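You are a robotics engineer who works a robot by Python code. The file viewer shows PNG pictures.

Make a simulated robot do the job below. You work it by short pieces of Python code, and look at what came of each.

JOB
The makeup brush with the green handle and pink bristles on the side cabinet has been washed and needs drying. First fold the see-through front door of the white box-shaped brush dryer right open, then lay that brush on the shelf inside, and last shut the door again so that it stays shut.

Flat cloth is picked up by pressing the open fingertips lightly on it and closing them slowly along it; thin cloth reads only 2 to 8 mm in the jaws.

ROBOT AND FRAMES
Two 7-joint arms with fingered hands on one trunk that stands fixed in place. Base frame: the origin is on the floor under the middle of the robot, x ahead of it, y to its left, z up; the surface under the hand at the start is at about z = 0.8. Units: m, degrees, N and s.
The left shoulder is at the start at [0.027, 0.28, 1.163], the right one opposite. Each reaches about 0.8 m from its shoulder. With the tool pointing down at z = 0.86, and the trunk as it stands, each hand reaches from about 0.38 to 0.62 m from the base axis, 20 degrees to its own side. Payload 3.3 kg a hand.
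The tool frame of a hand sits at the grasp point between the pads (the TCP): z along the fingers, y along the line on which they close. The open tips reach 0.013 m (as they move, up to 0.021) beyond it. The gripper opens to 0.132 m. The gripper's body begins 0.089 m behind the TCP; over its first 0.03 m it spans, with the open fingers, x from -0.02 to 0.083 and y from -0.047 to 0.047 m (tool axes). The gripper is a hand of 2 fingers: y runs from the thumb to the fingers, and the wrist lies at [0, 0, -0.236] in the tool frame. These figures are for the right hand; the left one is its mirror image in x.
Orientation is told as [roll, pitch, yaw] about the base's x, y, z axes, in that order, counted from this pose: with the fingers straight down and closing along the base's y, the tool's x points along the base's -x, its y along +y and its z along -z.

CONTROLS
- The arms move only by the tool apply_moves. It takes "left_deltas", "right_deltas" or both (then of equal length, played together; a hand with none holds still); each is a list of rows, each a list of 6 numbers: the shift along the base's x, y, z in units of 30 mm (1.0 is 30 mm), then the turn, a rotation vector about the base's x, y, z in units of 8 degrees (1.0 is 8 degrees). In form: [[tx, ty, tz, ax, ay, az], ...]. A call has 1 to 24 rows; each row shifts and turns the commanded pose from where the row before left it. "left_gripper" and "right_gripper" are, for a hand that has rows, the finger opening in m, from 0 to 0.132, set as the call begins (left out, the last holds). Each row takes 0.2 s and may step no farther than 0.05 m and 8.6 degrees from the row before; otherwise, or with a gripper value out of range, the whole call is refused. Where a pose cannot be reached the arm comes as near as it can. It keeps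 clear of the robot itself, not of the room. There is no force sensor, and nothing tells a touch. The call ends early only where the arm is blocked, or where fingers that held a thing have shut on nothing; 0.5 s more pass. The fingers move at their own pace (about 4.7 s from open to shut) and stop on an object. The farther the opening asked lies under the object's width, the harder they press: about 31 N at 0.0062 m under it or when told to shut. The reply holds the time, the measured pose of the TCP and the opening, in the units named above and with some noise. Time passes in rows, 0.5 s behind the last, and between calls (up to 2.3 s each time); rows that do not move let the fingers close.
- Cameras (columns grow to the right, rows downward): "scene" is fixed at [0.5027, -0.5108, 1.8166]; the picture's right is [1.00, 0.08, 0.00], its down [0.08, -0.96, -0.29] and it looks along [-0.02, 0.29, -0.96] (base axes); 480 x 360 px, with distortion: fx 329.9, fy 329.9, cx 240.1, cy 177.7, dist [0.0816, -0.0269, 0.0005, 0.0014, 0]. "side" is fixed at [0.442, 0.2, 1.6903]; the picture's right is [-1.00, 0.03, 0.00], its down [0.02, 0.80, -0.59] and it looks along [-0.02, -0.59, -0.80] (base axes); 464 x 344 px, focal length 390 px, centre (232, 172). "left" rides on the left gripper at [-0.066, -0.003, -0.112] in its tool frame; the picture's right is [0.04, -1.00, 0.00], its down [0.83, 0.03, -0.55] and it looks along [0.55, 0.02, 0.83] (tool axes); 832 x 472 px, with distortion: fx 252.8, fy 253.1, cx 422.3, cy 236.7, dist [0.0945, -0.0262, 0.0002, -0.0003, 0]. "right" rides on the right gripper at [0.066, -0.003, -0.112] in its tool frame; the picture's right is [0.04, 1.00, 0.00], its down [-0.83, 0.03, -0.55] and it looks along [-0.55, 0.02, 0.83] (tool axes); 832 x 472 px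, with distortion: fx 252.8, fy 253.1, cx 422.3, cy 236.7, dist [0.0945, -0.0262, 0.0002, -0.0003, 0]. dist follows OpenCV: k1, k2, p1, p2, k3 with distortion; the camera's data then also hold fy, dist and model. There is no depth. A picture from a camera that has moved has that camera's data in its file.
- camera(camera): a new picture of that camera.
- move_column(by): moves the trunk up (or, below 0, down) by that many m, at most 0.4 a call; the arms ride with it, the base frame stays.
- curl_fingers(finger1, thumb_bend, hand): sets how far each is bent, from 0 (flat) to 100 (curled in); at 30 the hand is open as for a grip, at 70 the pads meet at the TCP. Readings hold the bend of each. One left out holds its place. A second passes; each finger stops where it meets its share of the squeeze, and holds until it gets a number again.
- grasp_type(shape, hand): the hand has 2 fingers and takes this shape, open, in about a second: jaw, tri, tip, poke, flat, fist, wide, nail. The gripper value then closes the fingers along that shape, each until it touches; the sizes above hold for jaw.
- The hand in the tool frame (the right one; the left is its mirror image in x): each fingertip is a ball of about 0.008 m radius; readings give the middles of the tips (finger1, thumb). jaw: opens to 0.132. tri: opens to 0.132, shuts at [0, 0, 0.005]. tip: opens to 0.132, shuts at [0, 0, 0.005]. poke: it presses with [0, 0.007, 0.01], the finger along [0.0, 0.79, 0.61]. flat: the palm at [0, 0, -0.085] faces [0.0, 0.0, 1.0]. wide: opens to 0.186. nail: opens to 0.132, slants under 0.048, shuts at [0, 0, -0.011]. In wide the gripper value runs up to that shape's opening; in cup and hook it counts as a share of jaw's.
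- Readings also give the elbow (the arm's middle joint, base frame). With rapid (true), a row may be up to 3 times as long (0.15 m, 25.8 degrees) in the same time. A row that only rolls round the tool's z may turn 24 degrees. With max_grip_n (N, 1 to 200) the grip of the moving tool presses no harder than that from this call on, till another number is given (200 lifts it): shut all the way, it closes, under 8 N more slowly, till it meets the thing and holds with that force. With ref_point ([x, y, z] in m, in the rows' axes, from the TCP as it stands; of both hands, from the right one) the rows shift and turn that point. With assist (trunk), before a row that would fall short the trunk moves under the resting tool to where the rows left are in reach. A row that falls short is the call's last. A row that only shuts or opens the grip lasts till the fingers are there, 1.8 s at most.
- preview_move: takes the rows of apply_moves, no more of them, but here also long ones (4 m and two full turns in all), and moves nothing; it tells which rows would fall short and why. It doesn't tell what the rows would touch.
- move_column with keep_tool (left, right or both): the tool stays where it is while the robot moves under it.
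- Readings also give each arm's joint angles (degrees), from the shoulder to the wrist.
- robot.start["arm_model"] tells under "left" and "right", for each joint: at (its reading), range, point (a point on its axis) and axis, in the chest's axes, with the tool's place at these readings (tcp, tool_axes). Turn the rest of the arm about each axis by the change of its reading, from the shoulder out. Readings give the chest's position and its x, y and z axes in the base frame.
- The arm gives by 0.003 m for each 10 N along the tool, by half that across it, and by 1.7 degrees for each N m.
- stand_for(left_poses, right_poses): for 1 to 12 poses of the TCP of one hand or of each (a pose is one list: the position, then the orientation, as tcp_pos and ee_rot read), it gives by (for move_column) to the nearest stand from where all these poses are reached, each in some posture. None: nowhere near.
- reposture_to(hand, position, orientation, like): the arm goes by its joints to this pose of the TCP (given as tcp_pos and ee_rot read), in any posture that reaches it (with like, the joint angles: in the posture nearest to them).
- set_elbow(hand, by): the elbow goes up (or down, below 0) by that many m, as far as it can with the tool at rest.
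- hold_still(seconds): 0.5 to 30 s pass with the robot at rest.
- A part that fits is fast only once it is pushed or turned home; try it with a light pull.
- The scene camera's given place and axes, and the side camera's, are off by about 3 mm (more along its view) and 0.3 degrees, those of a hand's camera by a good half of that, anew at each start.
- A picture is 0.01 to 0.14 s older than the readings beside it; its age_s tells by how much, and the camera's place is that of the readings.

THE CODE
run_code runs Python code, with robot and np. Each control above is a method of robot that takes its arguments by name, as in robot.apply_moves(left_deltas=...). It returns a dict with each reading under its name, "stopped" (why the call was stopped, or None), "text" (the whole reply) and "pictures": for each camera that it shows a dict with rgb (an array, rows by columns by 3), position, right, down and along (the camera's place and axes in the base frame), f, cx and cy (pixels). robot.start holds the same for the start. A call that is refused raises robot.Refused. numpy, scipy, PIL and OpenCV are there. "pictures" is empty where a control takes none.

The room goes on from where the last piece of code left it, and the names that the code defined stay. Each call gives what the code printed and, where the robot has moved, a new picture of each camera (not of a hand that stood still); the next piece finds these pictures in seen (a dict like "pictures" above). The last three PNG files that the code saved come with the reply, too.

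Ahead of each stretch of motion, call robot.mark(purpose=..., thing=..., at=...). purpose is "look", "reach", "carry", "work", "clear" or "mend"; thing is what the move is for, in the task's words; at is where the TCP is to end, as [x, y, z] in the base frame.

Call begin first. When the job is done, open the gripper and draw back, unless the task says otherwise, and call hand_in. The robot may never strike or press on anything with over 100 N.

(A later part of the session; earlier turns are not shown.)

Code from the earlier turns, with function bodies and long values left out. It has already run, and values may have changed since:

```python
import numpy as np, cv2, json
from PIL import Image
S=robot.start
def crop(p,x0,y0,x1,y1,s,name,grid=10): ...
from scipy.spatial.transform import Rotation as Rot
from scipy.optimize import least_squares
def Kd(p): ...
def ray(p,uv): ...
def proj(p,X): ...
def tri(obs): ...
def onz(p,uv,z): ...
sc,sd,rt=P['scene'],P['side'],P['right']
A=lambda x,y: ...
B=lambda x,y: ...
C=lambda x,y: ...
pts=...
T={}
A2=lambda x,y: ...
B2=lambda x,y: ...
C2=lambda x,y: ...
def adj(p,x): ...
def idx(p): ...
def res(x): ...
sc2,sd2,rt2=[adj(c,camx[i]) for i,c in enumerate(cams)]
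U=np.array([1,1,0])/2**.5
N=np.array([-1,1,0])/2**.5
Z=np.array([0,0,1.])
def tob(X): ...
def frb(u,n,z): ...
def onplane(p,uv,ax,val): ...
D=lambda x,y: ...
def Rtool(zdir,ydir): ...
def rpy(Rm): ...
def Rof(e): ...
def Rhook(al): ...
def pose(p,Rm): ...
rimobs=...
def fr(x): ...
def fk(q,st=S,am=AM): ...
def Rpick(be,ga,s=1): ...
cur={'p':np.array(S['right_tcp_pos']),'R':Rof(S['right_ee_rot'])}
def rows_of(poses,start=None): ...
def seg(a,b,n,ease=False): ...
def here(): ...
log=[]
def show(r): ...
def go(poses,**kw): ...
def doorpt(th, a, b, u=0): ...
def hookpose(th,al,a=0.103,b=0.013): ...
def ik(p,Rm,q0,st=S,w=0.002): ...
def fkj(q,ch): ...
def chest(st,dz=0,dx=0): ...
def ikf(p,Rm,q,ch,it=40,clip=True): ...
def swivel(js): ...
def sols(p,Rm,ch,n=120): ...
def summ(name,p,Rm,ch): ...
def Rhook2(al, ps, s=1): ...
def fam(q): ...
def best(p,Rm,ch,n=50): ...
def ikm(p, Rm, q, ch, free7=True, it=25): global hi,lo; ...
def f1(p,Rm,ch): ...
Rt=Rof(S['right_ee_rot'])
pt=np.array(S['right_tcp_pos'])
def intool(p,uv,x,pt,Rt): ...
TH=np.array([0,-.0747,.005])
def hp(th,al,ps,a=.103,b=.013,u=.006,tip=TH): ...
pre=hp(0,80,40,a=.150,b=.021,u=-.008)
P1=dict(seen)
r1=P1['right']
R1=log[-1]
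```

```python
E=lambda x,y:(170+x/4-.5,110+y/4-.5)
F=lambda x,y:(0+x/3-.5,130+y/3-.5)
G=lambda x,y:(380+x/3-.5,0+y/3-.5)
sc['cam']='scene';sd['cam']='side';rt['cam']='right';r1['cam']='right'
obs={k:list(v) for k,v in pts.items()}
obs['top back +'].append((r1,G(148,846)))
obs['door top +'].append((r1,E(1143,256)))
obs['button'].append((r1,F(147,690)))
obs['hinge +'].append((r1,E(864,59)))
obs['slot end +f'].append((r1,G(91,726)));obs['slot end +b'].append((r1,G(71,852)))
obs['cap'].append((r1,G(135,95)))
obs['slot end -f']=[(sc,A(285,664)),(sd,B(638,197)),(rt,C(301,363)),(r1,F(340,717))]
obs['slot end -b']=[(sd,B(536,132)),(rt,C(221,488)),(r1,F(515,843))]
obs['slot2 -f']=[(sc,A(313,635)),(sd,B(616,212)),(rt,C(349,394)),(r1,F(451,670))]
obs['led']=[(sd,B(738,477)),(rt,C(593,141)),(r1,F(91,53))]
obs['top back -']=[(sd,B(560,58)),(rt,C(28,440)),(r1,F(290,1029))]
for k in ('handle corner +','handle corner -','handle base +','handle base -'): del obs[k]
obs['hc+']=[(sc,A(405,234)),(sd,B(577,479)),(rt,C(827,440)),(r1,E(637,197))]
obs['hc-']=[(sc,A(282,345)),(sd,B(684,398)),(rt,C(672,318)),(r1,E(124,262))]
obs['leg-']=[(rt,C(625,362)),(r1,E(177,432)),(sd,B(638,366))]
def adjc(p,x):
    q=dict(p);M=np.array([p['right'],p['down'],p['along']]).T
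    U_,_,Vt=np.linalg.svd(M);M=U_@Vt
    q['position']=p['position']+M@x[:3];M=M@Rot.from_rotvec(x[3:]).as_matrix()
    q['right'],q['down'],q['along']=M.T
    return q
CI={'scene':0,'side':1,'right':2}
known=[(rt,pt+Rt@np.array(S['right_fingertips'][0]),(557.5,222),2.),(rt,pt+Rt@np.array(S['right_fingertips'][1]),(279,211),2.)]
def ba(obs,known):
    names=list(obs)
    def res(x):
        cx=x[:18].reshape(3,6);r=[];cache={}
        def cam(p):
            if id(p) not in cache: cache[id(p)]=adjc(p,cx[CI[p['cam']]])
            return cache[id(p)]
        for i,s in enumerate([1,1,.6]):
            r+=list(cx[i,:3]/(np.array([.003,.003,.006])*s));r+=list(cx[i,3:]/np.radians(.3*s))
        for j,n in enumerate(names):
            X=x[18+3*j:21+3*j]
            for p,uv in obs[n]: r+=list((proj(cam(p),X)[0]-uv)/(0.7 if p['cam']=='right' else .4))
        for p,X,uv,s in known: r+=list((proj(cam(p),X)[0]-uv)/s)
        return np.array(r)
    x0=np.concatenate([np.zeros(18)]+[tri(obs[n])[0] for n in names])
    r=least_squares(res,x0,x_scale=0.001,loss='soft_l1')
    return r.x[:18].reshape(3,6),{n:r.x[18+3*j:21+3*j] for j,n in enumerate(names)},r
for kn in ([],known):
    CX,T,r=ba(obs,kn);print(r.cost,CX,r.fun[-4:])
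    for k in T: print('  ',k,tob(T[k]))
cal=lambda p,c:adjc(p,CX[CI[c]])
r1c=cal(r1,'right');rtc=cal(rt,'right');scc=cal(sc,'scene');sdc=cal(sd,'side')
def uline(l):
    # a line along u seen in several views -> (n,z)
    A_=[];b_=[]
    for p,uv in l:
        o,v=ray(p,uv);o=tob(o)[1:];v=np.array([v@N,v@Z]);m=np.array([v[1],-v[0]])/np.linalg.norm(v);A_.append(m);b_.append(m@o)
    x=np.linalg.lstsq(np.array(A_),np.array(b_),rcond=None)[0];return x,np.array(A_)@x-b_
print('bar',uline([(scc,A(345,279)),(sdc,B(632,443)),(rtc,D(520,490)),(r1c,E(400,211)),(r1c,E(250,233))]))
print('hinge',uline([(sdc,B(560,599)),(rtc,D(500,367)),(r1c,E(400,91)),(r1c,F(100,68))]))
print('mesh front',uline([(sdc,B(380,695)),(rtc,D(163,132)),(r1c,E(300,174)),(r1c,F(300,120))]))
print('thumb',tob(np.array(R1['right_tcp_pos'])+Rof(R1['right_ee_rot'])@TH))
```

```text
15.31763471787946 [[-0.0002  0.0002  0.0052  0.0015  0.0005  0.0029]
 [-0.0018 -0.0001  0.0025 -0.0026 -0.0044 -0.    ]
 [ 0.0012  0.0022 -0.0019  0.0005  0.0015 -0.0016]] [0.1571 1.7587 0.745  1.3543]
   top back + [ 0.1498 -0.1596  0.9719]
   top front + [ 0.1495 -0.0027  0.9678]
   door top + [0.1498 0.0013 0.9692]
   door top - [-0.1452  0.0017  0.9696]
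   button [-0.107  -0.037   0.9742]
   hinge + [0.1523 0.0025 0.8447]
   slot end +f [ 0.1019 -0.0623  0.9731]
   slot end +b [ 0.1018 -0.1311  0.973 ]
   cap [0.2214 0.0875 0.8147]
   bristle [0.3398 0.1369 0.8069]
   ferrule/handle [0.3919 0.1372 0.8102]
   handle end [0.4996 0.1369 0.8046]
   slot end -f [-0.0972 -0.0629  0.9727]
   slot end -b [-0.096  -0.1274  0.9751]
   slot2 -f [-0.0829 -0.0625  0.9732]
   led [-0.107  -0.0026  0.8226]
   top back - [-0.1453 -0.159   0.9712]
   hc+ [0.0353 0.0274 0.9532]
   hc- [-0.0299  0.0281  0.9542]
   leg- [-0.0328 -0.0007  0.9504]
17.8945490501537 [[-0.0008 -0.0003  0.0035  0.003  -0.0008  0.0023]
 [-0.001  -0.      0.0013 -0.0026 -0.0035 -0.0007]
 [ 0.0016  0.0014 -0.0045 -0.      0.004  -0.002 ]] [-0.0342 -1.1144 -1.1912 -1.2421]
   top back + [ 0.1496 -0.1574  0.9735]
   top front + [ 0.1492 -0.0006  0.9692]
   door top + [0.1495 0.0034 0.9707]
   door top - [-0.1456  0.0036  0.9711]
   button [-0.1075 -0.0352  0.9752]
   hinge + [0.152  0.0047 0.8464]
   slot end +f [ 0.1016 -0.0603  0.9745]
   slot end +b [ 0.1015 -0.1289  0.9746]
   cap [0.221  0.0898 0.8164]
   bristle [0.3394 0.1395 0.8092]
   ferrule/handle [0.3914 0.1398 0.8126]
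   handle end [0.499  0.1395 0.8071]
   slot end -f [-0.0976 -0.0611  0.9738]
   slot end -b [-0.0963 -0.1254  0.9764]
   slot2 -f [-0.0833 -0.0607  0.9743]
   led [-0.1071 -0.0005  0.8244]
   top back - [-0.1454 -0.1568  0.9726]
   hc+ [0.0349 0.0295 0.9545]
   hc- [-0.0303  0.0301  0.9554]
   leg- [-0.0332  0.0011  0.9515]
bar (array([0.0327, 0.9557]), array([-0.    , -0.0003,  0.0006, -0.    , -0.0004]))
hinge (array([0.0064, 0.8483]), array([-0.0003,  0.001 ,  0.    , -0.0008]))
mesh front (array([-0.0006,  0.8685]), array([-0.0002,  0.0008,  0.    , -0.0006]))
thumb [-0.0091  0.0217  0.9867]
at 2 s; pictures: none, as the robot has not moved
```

```python
HN,HZ=0.0045,0.8465
def hp(th,al,ps,a=.100,b=.0105,u=.008,tip=TH):
    Rm=Rhook2(al,ps,-1);return (doorpt(th,a,b,u)-Rm@tip,Rm)
h0=hp(0,81,40)
robot.mark(purpose='reach',thing='handle of the front door of the brush dryer',at=list(map(float,h0[0])))
r=go(seg(here(),h0,4,True))
crop(r['pictures']['right'],130,110,430,330,4,'a.png')
crop(r['pictures']['side'],180,60,290,170,8,'b.png')
```

```text
stopped None t 4.3 tcp box [0.0609 0.0248 1.0001] cmd [0.062  0.0231 0.9977] rot [39.9, -9.0, -44.9] [ 40.  -9. -45.] w 0.1319
 q [139.7, 26.4, 130.1, 89.5, 65.0, 20.0, 117.5] elbow [0.2119, -0.4298, 1.3352] tips [[0.0001, 0.074, 0.0053], [0.0002, -0.0746, 0.0055]] bend [30.0, 30.0] chest [0.0107, -0.0037, 1.1629]
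Traceback (most recent call last):
  File "code16", line 8, in <module>
    crop(r['pictures']['right'],130,110,430,330,4,'a.png')
         ~~~~~~~~~~~~~^^^^^^^^^
KeyError: 'right'
at 4 s; pictures: scene, right, side
```

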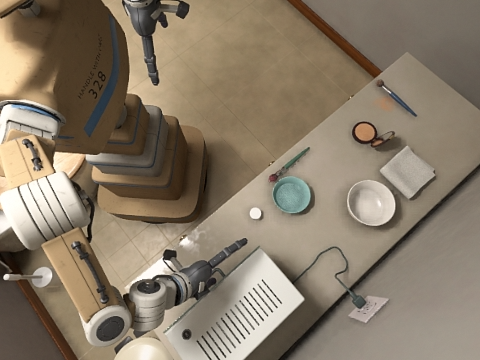

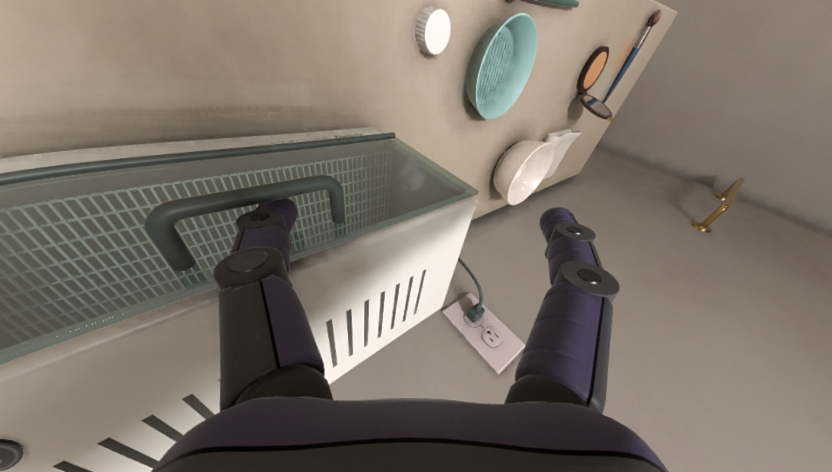

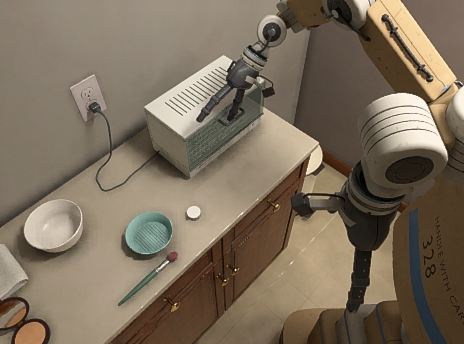

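```python
def snap(c):
    r=robot.camera(camera=c);p=r['pictures'][c];p['cam']=c;return p,r
r2,rr=snap('right');print(rr['text'])
def tool_of(p):
    Mc=np.array([p['right'],p['down'],p['along']]).T
    M0=Rt.T@np.array([rt['right'],rt['down'],rt['along']]).T
    Rm=Mc@np.linalg.inv(M0);return p['position']-Rm@np.array([.066,-.003,-.112]),Rm
for p in (rt,r1,seen['right'],r2):
    a,b=tool_of(p);print(tob(a),tob(a+b@TH))
r2c=cal(r2,'right')
def overlay(p,lines,box,s,name):
    x0,y0,x1,y1=box;crop(p,x0,y0,x1,y1,s,name);im=np.array(Image.open(name))
    for L in lines:
        for q in proj(p,np.array(L)): cv2.circle(im,(int((q[0]-x0+.5)*s),int((q[1]-y0+.5)*s)),2,(255,0,0),-1)
    Image.fromarray(im).save(name)
def doorlines(th):
    return [[doorpt(th,.1085,.0273,u) for u in np.linspace(-.025,.029,7)],[doorpt(th,0,0,u) for u in np.linspace(-.148,.152,21)],[doorpt(th,.1235,-.002,u) for u in np.linspace(-.146,.15,21)]]+[[doorpt(th,.1085,b,u) for b in np.linspace(0,.02,4)] for u in (-.033,.037)]
overlay(r2c,doorlines(0),(130,110,490,330),3,'a.png')
overlay(cal(seen['side'],'side'),doorlines(0),(170,60,290,190),7,'b.png')
```

```text
taken
[0.0363 0.131  1.1043] [-0.0165  0.0782  1.0993]
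[0.0461 0.0298 1.0369] [-0.0079  0.021   0.9858]
[0.0618 0.0225 0.9981] [0.0078 0.0142 0.9469]
[0.0618 0.0225 0.9981] [0.0078 0.0142 0.9469]
at 4 s; pictures: a.png, b.png
```

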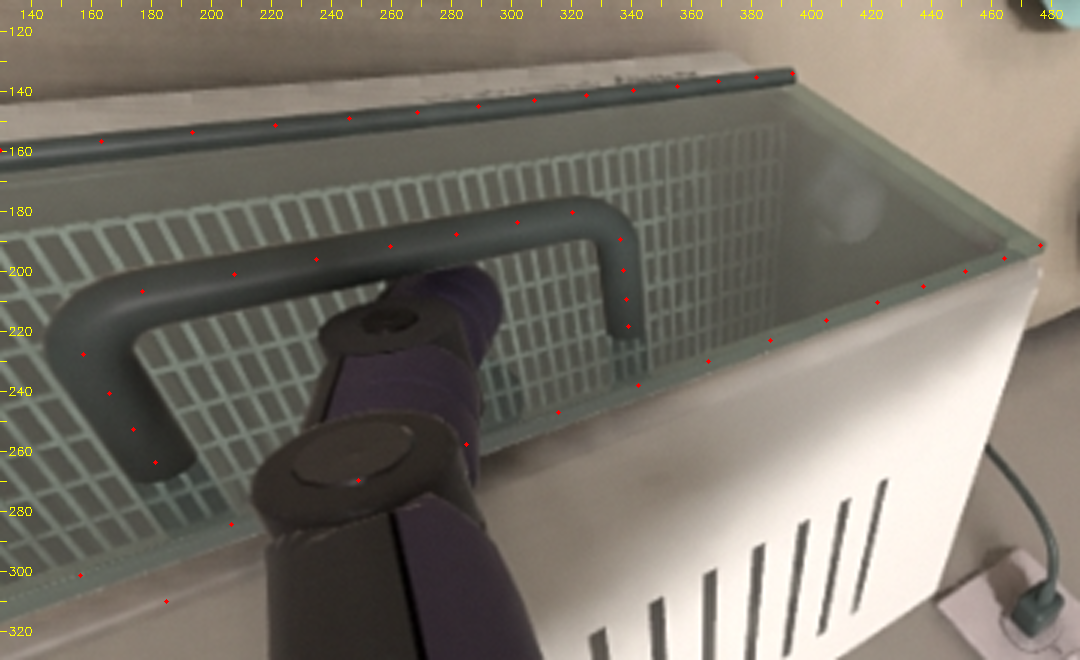

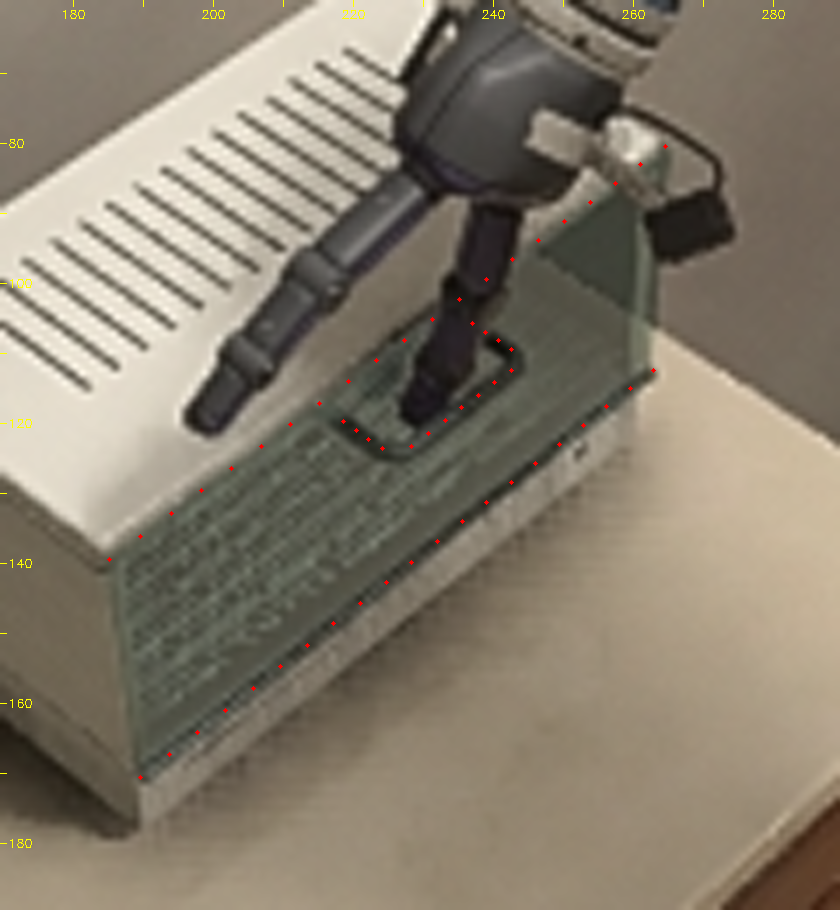

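```python
def alf(t): return 81-t*69/90
def psf(t): return min(61,40+21*t/45)
robot.mark(purpose='work',thing='front door of the brush dryer',at=list(map(float,hp(90,alf(90),psf(90))[0])))
r=go([hp(t,alf(t),psf(t),b=.0105+.0015*min(1,t/5)) for t in (1.5,3.5,6,9,13,17.5,22,27,32,37,41.5,45)])
```

```text
stopped None t 7.2 tcp box [0.0392 0.1334 0.9583] cmd [0.0398 0.1303 0.9579] rot [60.9, -43.7, -45.0] [ 61.  -43.5 -45. ] w 0.132
 q [147.9, 56.8, 125.7, 128.7, 71.7, 1.4, 29.3] elbow [0.1201, -0.5354, 1.271] tips [[0.0001, 0.074, 0.0053], [-0.0002, -0.074, 0.005]] bend [30.0, 30.0] chest [0.0095, -0.0033, 1.1629]
at 7 s; pictures: scene, right, side
```

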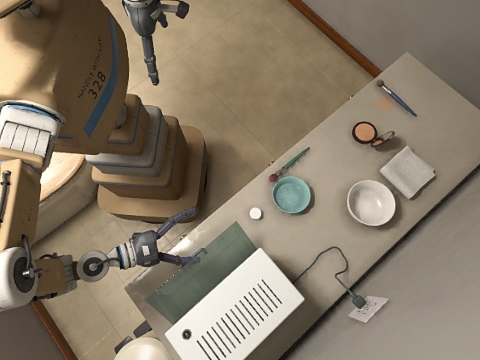

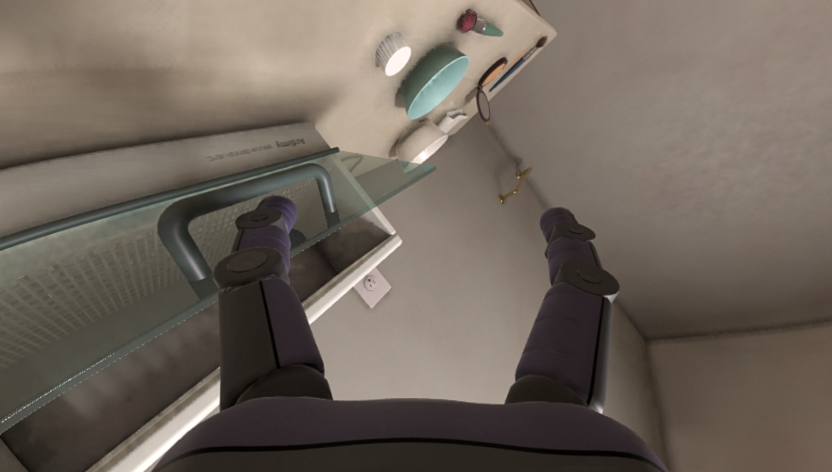

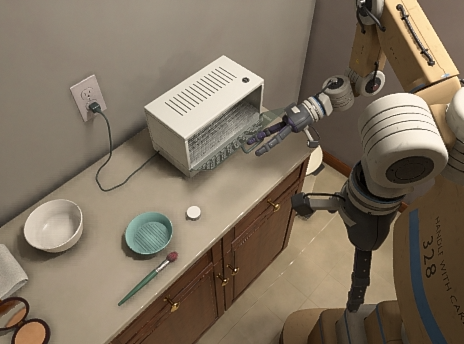

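```python
P3=dict(seen);r3=P3['right'];r3['cam']='right';r3c=cal(r3,'right')
a,b=tool_of(r3);print(tob(a),tob(a+b@TH),tob(cur['p']+cur['R']@TH))
for th in (42,44,46,48,50):
    X=doorpt(th,.1235,-.002,.15);print(th,proj(r3c,X),proj(cal(P3['scene'],'scene'),X))
overlay(r3c,doorlines(47),(130,110,490,330),3,'a.png')
overlay(cal(P3['scene'],'scene'),doorlines(47),(120,190,290,340),6,'b.png')
crop(r3,350,0,570,180,5,'c.png')
```

```text
[0.0395 0.1321 0.959 ] [0.0076 0.0854 0.9099] [0.008  0.0837 0.9087]
42 [[432.9008 178.16  ]] [[237.8177 222.4734]]
44 [[433.3199 173.8033]] [[237.0466 221.7351]]
46 [[433.6066 169.3157]] [[236.307  221.0387]]
48 [[433.7562 164.7009]] [[235.5997 220.3845]]
50 [[433.7638 159.9635]] [[234.9253 219.7731]]
at 7 s; pictures: a.png, b.png, c.png
```

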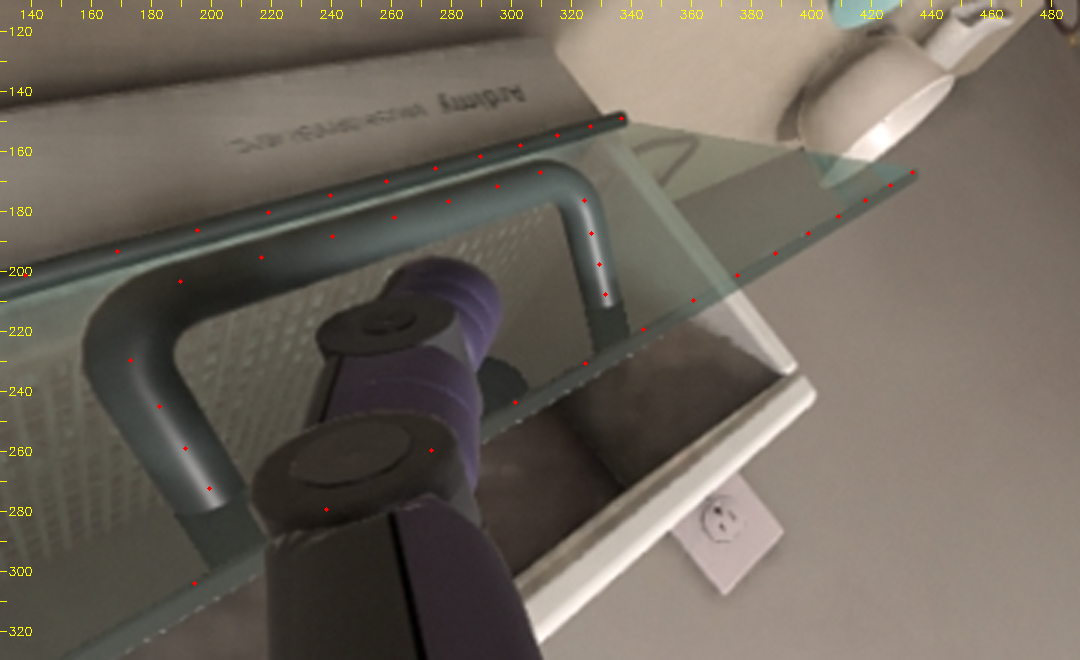

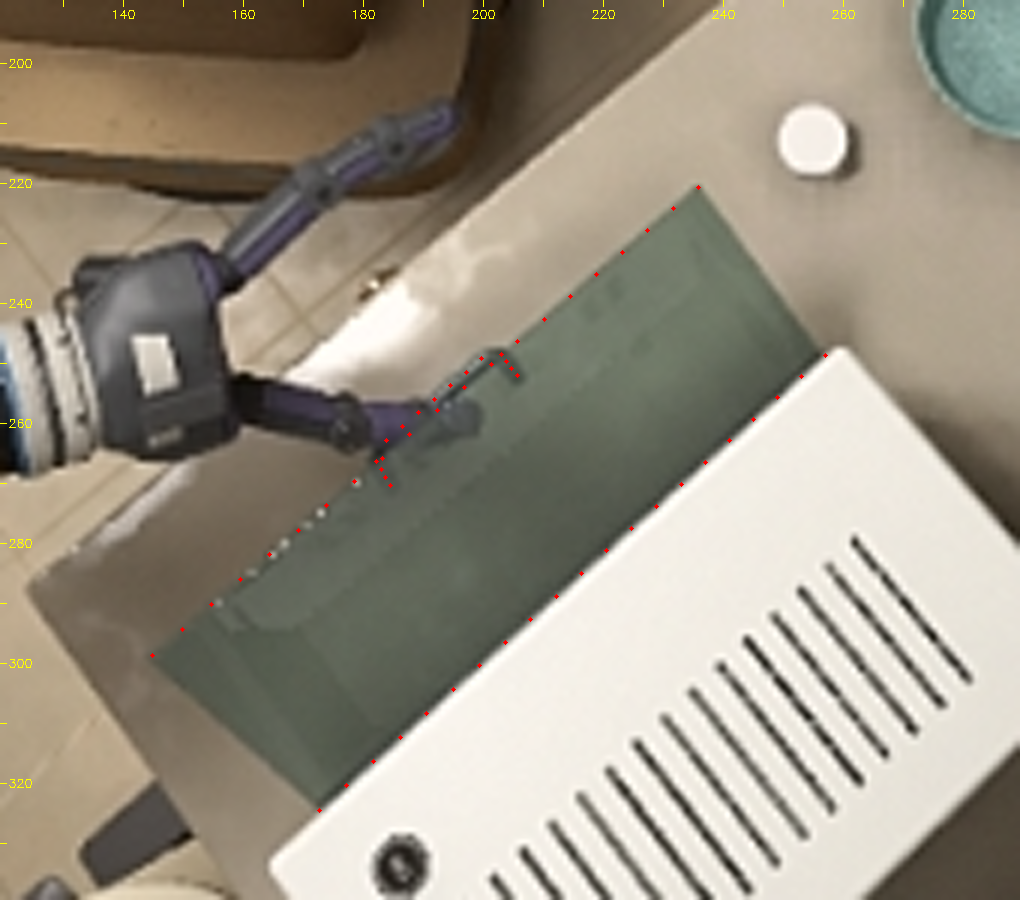

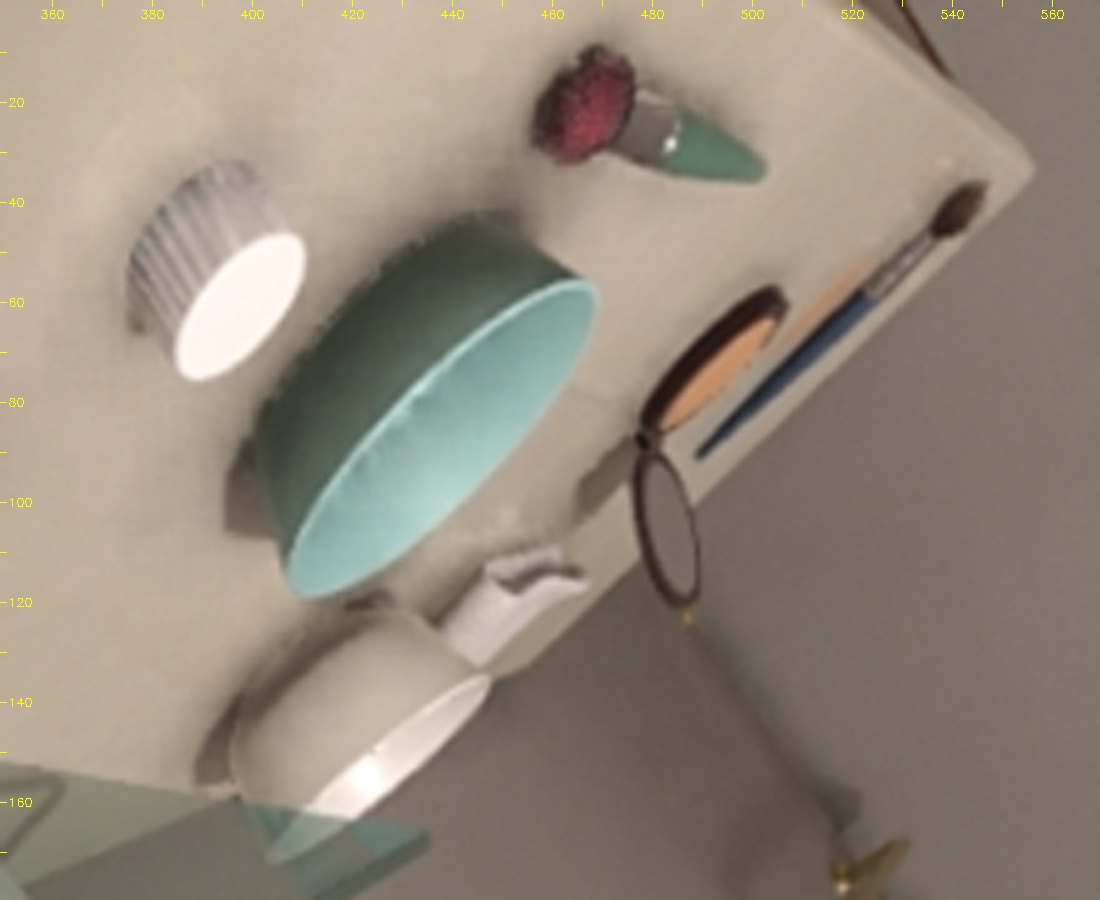

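```python
camc=np.array([[x,y,z] for x in (.05,.09) for y in (-.02,.02) for z in (-.14,-.10)])
for t in (60,70,75,80,85,90):
    p,Rm=hp(t,alf(t),61,b=.012);c=tob(p+camc@Rm.T);print(t,'cam min n',c[:,1].min().round(3),'min z',c[:,2].min().round(3),'u',c[:,0].mean().round(3),'tip',tob(p+Rm@TH))
path=[hp(t,alf(t),61,b=.012) for t in (47.5,51.5,56,61,66,71,75.5,79.5,82.5)]
pv=robot.preview_move(right_deltas=rows_of(path+[hp(t,alf(t),61,b=.012) for t in (86,90)]));print(pv['text'])
if 'every row is in reach' in pv['text']:
    r=go(path)
```

```text
60 cam min n 0.207 min z 0.869 u -0.065 tip [0.008  0.0971 0.8861]
70 cam min n 0.213 min z 0.835 u -0.065 tip [0.008  0.1026 0.8694]
75 cam min n 0.215 min z 0.818 u -0.065 tip [0.008  0.1042 0.8608]
80 cam min n 0.215 min z 0.801 u -0.065 tip [0.008  0.1051 0.852 ]
85 cam min n 0.214 min z 0.784 u -0.065 tip [0.008  0.1052 0.8433]
90 cam min n 0.211 min z 0.767 u -0.065 tip [0.008  0.1045 0.8345]
every row is in reach
right fingertips at the last pose, as now bent (base frame): [[0.329, -0.316, 0.864], [0.368, -0.457, 0.837]]
stopped None t 10.0 tcp box [0.0395 0.1715 0.87  ] cmd [0.0398 0.1697 0.8683] rot [60.4, -71.9, -44.6] [ 61.  -72.3 -45. ] w 0.132
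 q [148.7, 99.6, 135.0, 119.8, 59.5, 6.7, -23.6] elbow [0.0046, -0.5646, 1.0958] tips [[0.0001, 0.074, 0.0053], [-0.0002, -0.074, 0.005]] bend [30.0, 30.0] chest [0.0098, -0.0022, 1.1624]
at 10 s; pictures: scene, right, side
```

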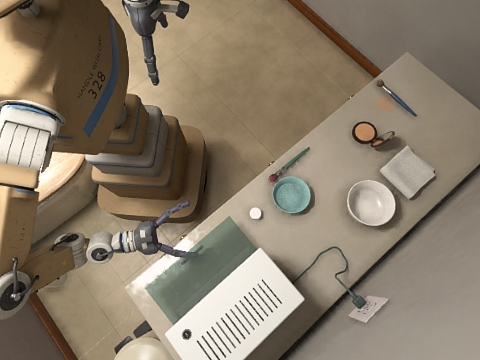

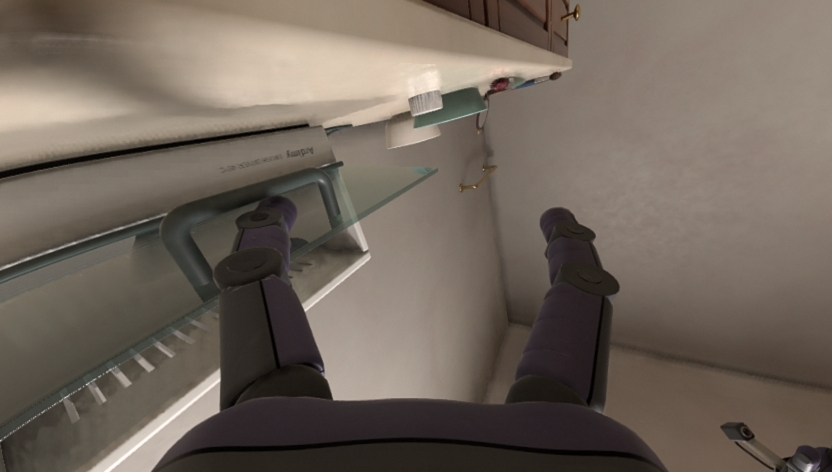

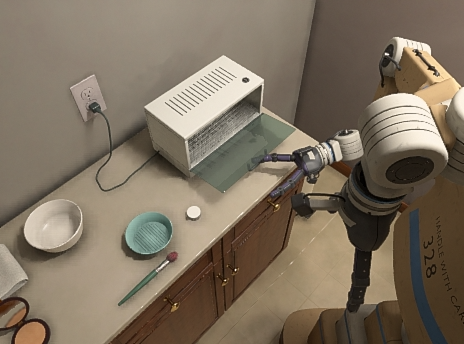

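```python
P4=dict(seen);r4=P4['right'];r4['cam']='right';r4c=cal(r4,'right')
a,b=tool_of(r4);print(tob(a),tob(a+b@TH),tob(cur['p']+cur['R']@TH),tob(r4c['position']))
for th in (80,82,84,86):
    X=doorpt(th,.1235,-.002,.15);print(th,proj(r4c,X))
overlay(r4c,doorlines(83),(130,110,490,330),3,'a.png')
overlay(cal(P4['side'],'side'),doorlines(83),(170,70,320,210),7,'b.png')
crop(r4,290,0,600,160,4,'c.png')
```

```text
[0.0404 0.1708 0.8712] [0.0084 0.1065 0.8502] [0.008  0.1052 0.8477] [-0.0622  0.2443  0.8243]
80 [[435.9125 171.5594]]
82 [[435.6796 166.9023]]
84 [[435.297 162.145]]
86 [[434.7608 157.2941]]
at 10 s; pictures: a.png, b.png, c.png
```

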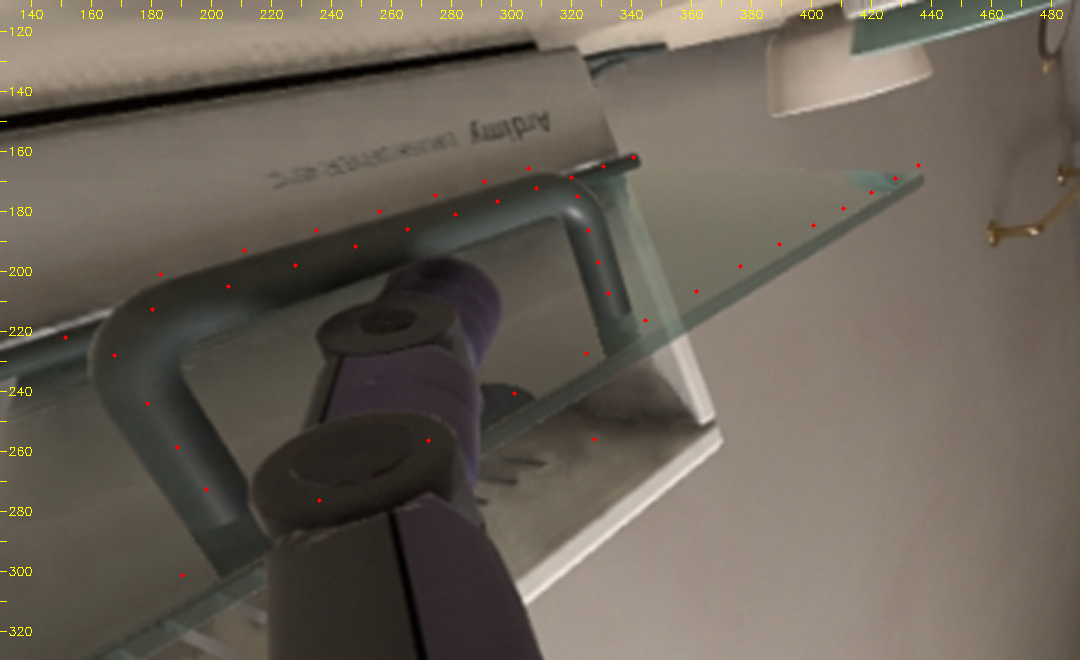

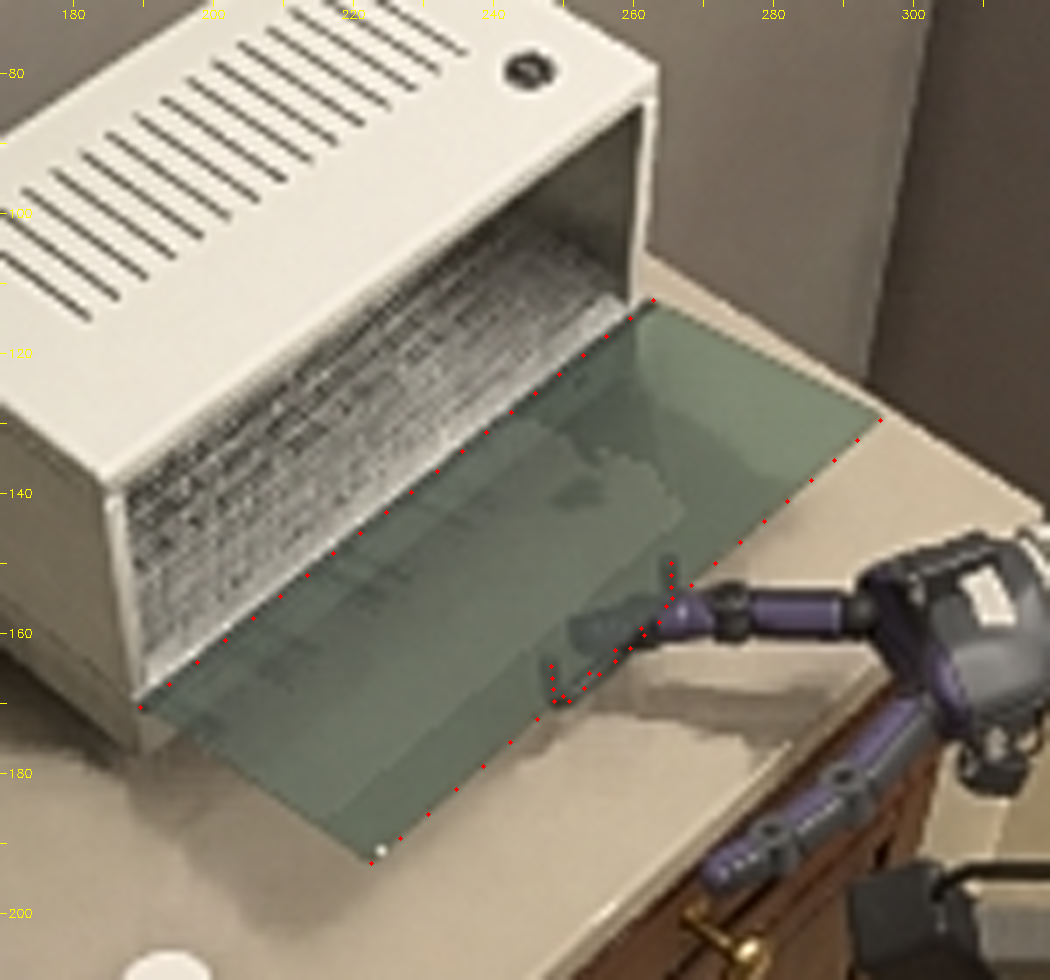

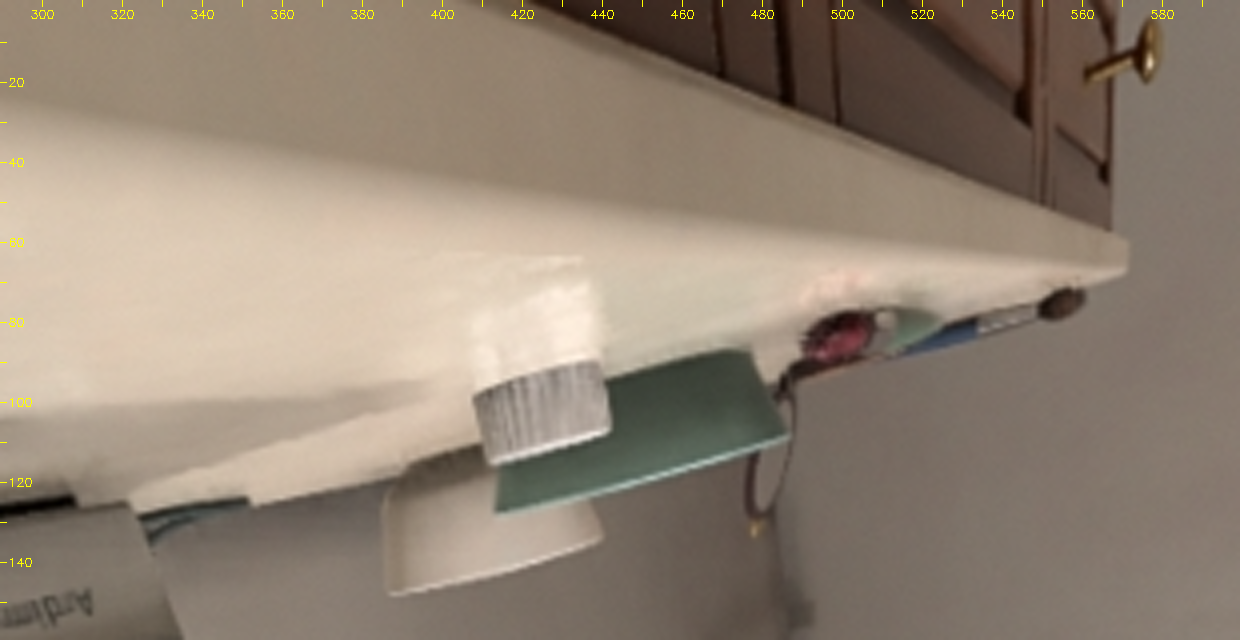

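```python
H=lambda x,y:(130+x/3-.5,110+y/3-.5)
I3=lambda x,y:(350+x/5-.5,y/5-.5)
I4=lambda x,y:(290+x/4-.5,y/4-.5)
obs['hinge +']+=[(r2,H(796,76)),(r3,H(626,119)),(r4,H(638,159))]
obs['door top +'].append((r2,H(1045,247)))
obs['slot end +f'].append((r2,H(884,480)));obs['slot end +b'].append((r2,H(854,615)))
obs['cap']+=[(r3,I3(240,307)),(r4,I4(549,447))]
obs['bristle']+=[(r3,I3(585,105)),(r4,I4(838,337))]
obs['ferrule/handle']+=[(r3,I3(667,135))]
obs['handle end']+=[(r3,I3(758,168))]
obs['top front +']+=[(r3,H(816,398)),(r4,H(722,441))]
CX,T,r=ba(obs,known);print(r.cost,CX,r.fun[-4:])
for k in T: print('  ',k,tob(T[k]))
rtc,r1c,r2c,r3c,r4c=[cal(p,'right') for p in (rt,r1,r2,r3,r4)];scc=cal(sc,'scene');sdc=cal(sd,'side')
print('bar',uline([(scc,A(345,279)),(sdc,B(632,443)),(rtc,D(520,490)),(r1c,E(400,211)),(r1c,E(250,233)),(r2c,H(320,266))]))
print('hinge',uline([(sdc,B(560,599)),(rtc,D(500,367)),(r1c,E(400,91)),(r1c,F(100,68)),(r3c,H(268,215)),(r4c,H(50,343))]))
print('mesh front',uline([(sdc,B(380,695)),(rtc,D(163,132)),(r1c,E(300,174)),(r1c,F(300,120)),(r2c,H(400,177)),(r3c,H(20,553))]))
print('box foot',tob(onplane(r4c,H(300,80),N,-.005)),tob(onplane(r4c,H(300,92),N,0)))
print('cap foot',tob(onplane(r4c,I4(530,370),U,.207)))
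print('lintel',tob(onplane(r4c,H(600,515),N,0)),tob(onplane(r4c,H(600,542),N,0)),tob(onplane(r4c,H(702,422),N,0)))
print('bowl foot',tob(onplane(r4c,I4(640,368),U,.295)),'rim',tob(onplane(r4c,I4(640,482),U,.287)))
crop(r3,0,140,420,472,3,'a.png')
```

```text
34.03903127597893 [[-0.0005 -0.0008  0.0058  0.0021 -0.0022  0.0004]
 [ 0.0004 -0.0007  0.0011 -0.0028 -0.004  -0.0042]
 [ 0.0021  0.0008 -0.0042 -0.0006  0.0027 -0.0057]] [-0.1458 -0.4383 -1.5366 -1.0691]
   top back + [ 0.1497 -0.1565  0.9738]
   top front + [ 0.1485 -0.0001  0.9728]
   door top + [0.149  0.0041 0.9714]
   door top - [-0.1453  0.0035  0.9717]
   button [-0.1071 -0.0351  0.9758]
   hinge + [0.1521 0.0053 0.8476]
   slot end +f [ 0.1015 -0.0596  0.9751]
   slot end +b [ 0.1015 -0.1282  0.9755]
   cap [0.2199 0.0903 0.817 ]
   bristle [0.338  0.1398 0.8073]
   ferrule/handle [0.3904 0.1413 0.8101]
   handle end [0.4979 0.141  0.8057]
   slot end -f [-0.0972 -0.0609  0.9744]
   slot end -b [-0.0959 -0.1253  0.977 ]
   slot2 -f [-0.0829 -0.0604  0.975 ]
   led [-0.107  -0.0005  0.8257]
   top back - [-0.1449 -0.1568  0.9735]
   hc+ [0.0347 0.0299 0.9552]
   hc- [-0.0302  0.0305  0.9564]
   leg- [-0.033   0.0017  0.9526]
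bar (array([0.033 , 0.9567]), array([-0.0001, -0.0001,  0.0009,  0.0003, -0.0001, -0.0009]))
hinge (array([0.0056, 0.8472]), array([-0.0001,  0.0009,  0.0003, -0.0008, -0.0006,  0.0004]))
mesh front (array([0.0149, 0.8995]), array([ 0.0036,  0.0004, -0.0012, -0.0019, -0.0006, -0.0006]))
box foot [ 0.0599 -0.005   0.804 ] [ 0.056  -0.      0.8072]
cap foot [0.207  0.096  0.8002]
lintel [ 0.0807 -0.      0.9637] [0.0762 0.     0.973 ] [ 0.1414 -0.      0.9583]
bowl foot [0.295  0.0874 0.8016] rim [0.287  0.0848 0.8338]
at 10 s; pictures: a.png
```

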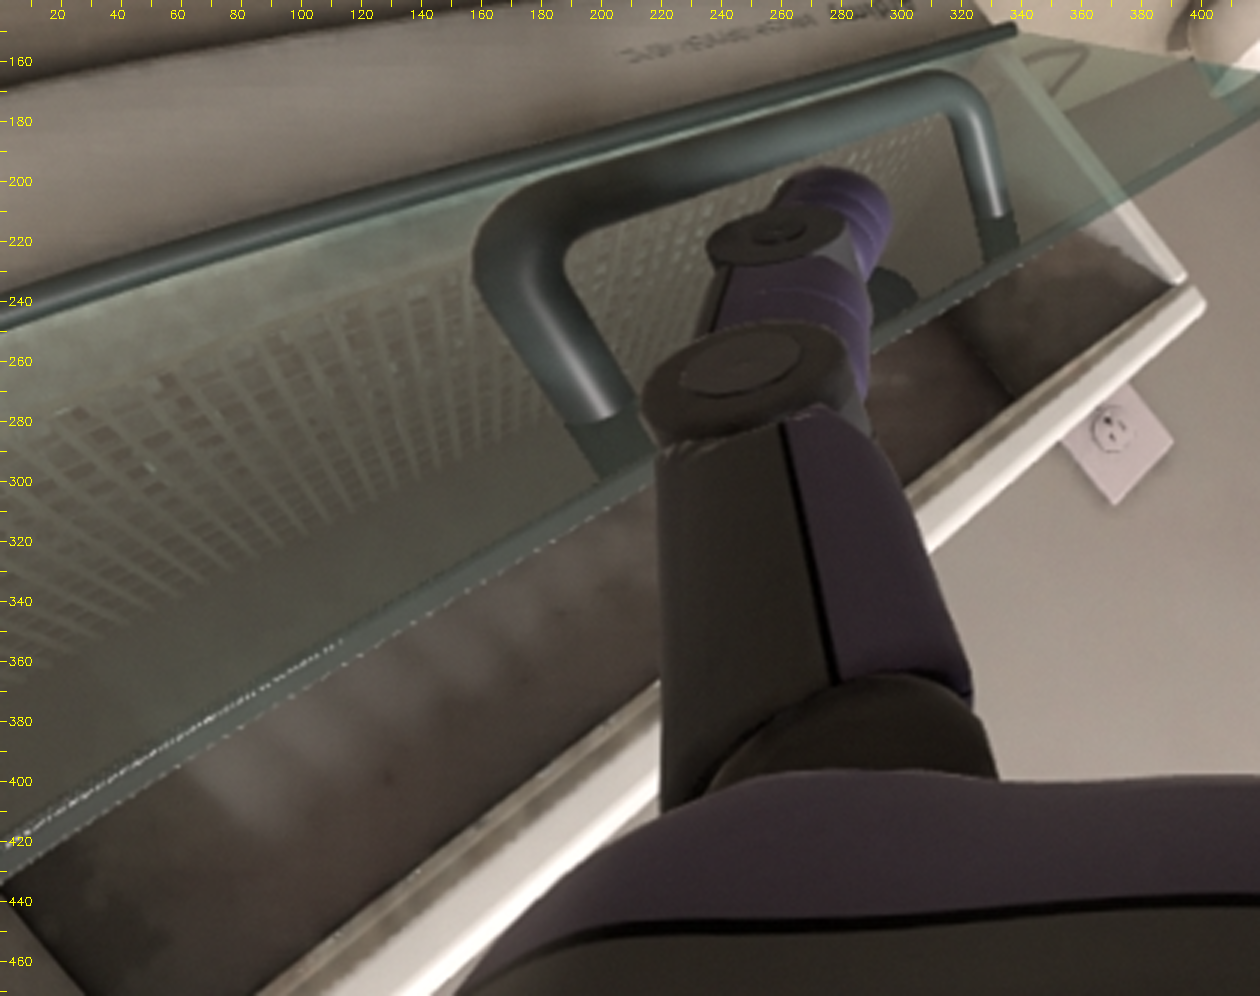

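```python
J3=lambda x,y:(x/3-.5,140+y/3-.5)
mf=uline([(sdc,B(380,695)),(rtc,D(163,132)),(r1c,E(300,174)),(r1c,F(300,120)),(r2c,H(400,177)),(r3c,J3(200,365)),(r3c,J3(400,298))]);print(mf)
print('back',tob(onz(r3c,J3(200,587),mf[0][1])),tob(onz(r3c,J3(450,467),mf[0][1])))
rimobs=[(scc,rimobs[0][1]),(sdc,rimobs[1][1]),(rtc,rimobs[2][1]),(r3c,[I3(*p) for p in [(595,300),(575,280),(430,385),(290,575),(310,595),(470,480)]])]
r=least_squares(fr,[.34,.06,.83,.057]);print('bowl',r.x,np.abs(r.fun).max());bowl=r.x
seeds=[np.array(x,float) for x in ([130,0,120,100,40,0,0],[150,40,110,120,70,-30,90],[120,-10,130,70,50,10,90],[155,90,125,115,70,0,150])]
for ug in (.405,.415):
  g=frb(ug,.141,.812)
  for dz in (-.05,-.1,-.15,-.2,-.25):
    line=''
    for be in (25,30,35,40,45,50):
        b=f1(g,Rpick(be,5),chest(S,dz));line+=' | '+('%2d q2 %3d q4 %3d ey %.2f'%(b[0],b[1][1],b[1][3],b[2][3][1]) if b else ' '*25)
    print(ug,dz,line)
for dz in (0,-.1,-.15,-.2):
    for be in (20,30,40):
        line=''
        for ga in (35,45,55,65):
            b=f1(frb(0,-.05,.875),Rpick(be,ga),chest(S,dz));line+=' | '+('%2d (%4d)'%(b[0],swivel(b[2])) if b else ' '*9)
        print('place',dz,be,line)
```

```text
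(array([-0.003 ,  0.8644]), array([ 0.    ,  0.0005,  0.0004, -0.0004, -0.0005,  0.0003, -0.0003]))
back [-0.0744 -0.1475  0.8644] [-0.0215 -0.1513  0.8644]
bowl [0.3403 0.0602 0.8313 0.0568] 0.008320634516977128
0.405 -0.05  |  8 q2 -14 q4  37 ey -0.22 |  6 q2 -16 q4  48 ey -0.21 |  5 q2 -17 q4  55 ey -0.21 |  6 q2 -16 q4  60 ey -0.21 |  6 q2 -16 q4  62 ey -0.21 |  7 q2 -15 q4  64 ey -0.22
0.405 -0.1  |  7 q2 -15 q4  40 ey -0.22 |  5 q2 -17 q4  51 ey -0.21 |  5 q2 -17 q4  59 ey -0.21 |  5 q2 -17 q4  63 ey -0.21 |  5 q2 -17 q4  67 ey -0.21 |  6 q2 -16 q4  69 ey -0.21
0.405 -0.15  | 12 q2 -10 q4  18 ey -0.25 |  6 q2 -16 q4  50 ey -0.21 |  5 q2 -17 q4  59 ey -0.21 |  5 q2 -17 q4  65 ey -0.21 |  5 q2 -17 q4  69 ey -0.21 |  6 q2 -16 q4  72 ey -0.21
0.405 -0.2  |  2 q2  -7 q4  22 ey -0.26 |  8 q2 -14 q4  44 ey -0.22 |  6 q2 -16 q4  56 ey -0.21 |  6 q2 -16 q4  63 ey -0.21 |  6 q2 -16 q4  68 ey -0.21 |  6 q2 -16 q4  72 ey -0.21
0.405 -0.25  |                           |  9 q2  -7 q4  22 ey -0.26 |  8 q2 -14 q4  48 ey -0.23 |  7 q2 -15 q4  58 ey -0.22 |  7 q2 -15 q4  65 ey -0.22 |  7 q2 -15 q4  70 ey -0.22
0.415 -0.05  | 13 q2  -9 q4  15 ey -0.25 |  7 q2 -15 q4  42 ey -0.22 |  6 q2 -16 q4  51 ey -0.21 |  6 q2 -16 q4  56 ey -0.21 |  6 q2 -16 q4  59 ey -0.21 |  7 q2 -15 q4  61 ey -0.22
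0.415 -0.1  | 13 q2  -9 q4  16 ey -0.25 |  6 q2 -16 q4  46 ey -0.22 |  5 q2 -17 q4  54 ey -0.21 |  5 q2 -17 q4  60 ey -0.21 |  5 q2 -17 q4  64 ey -0.21 |  6 q2 -16 q4  66 ey -0.21
0.415 -0.15  |  5 q2  -8 q4  19 ey -0.25 |  7 q2 -15 q4  44 ey -0.22 |  5 q2 -17 q4  54 ey -0.21 |  5 q2 -17 q4  61 ey -0.21 |  5 q2 -17 q4  66 ey -0.21 |  5 q2 -16 q4  69 ey -0.21
0.415 -0.2  |                           | 11 q2 -11 q4  24 ey -0.24 |  7 q2 -15 q4  51 ey -0.22 |  6 q2 -16 q4  59 ey -0.21 |  6 q2 -16 q4  65 ey -0.21 |  6 q2 -16 q4  69 ey -0.21
0.415 -0.25  |                           |                           |  9 q2 -13 q4  41 ey -0.23 |  7 q2 -15 q4  53 ey -0.22 |  7 q2 -15 q4  61 ey -0.22 |  6 q2 -16 q4  67 ey -0.22
place 0 20  | 26 ( 118) | 27 ( 120) | 26 ( 123) | 18 ( 129)
place 0 30  | 19 ( 101) | 18 (  98) | 14 (  92) | 25 ( 137)
place 0 40  | 13 (  85) | 11 (  81) |  6 (  75) | 18 ( 145)
place -0.1 20  | 28 ( 120) | 28 ( 119) | 27 ( 117) | 24 ( 112)
place -0.1 30  | 24 ( 105) | 23 ( 102) | 20 (  94) | 14 (  81)
place -0.1 40  | 19 (  90) | 18 (  85) | 16 (  77) | 11 (  66)
place -0.15 20  | 29 ( 122) | 29 ( 122) | 28 ( 120) | 25 ( 115)
place -0.15 30  | 25 ( 109) | 25 ( 107) | 23 ( 100) | 19 (  88)
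place -0.15 40  | 22 (  94) | 21 (  91) | 20 (  83) | 16 (  72)
place -0.2 20  | 28 ( 127) | 28 ( 125) | 27 ( 120) | 24 ( 124)
place -0.2 30  | 24 ( 116) | 24 ( 115) | 24 ( 109) | 23 (  97)
place -0.2 40  | 21 ( 102) | 20 ( 101) | 20 (  94) | 18 (  83)
at 10 s; pictures: none, as the robot has not moved
```

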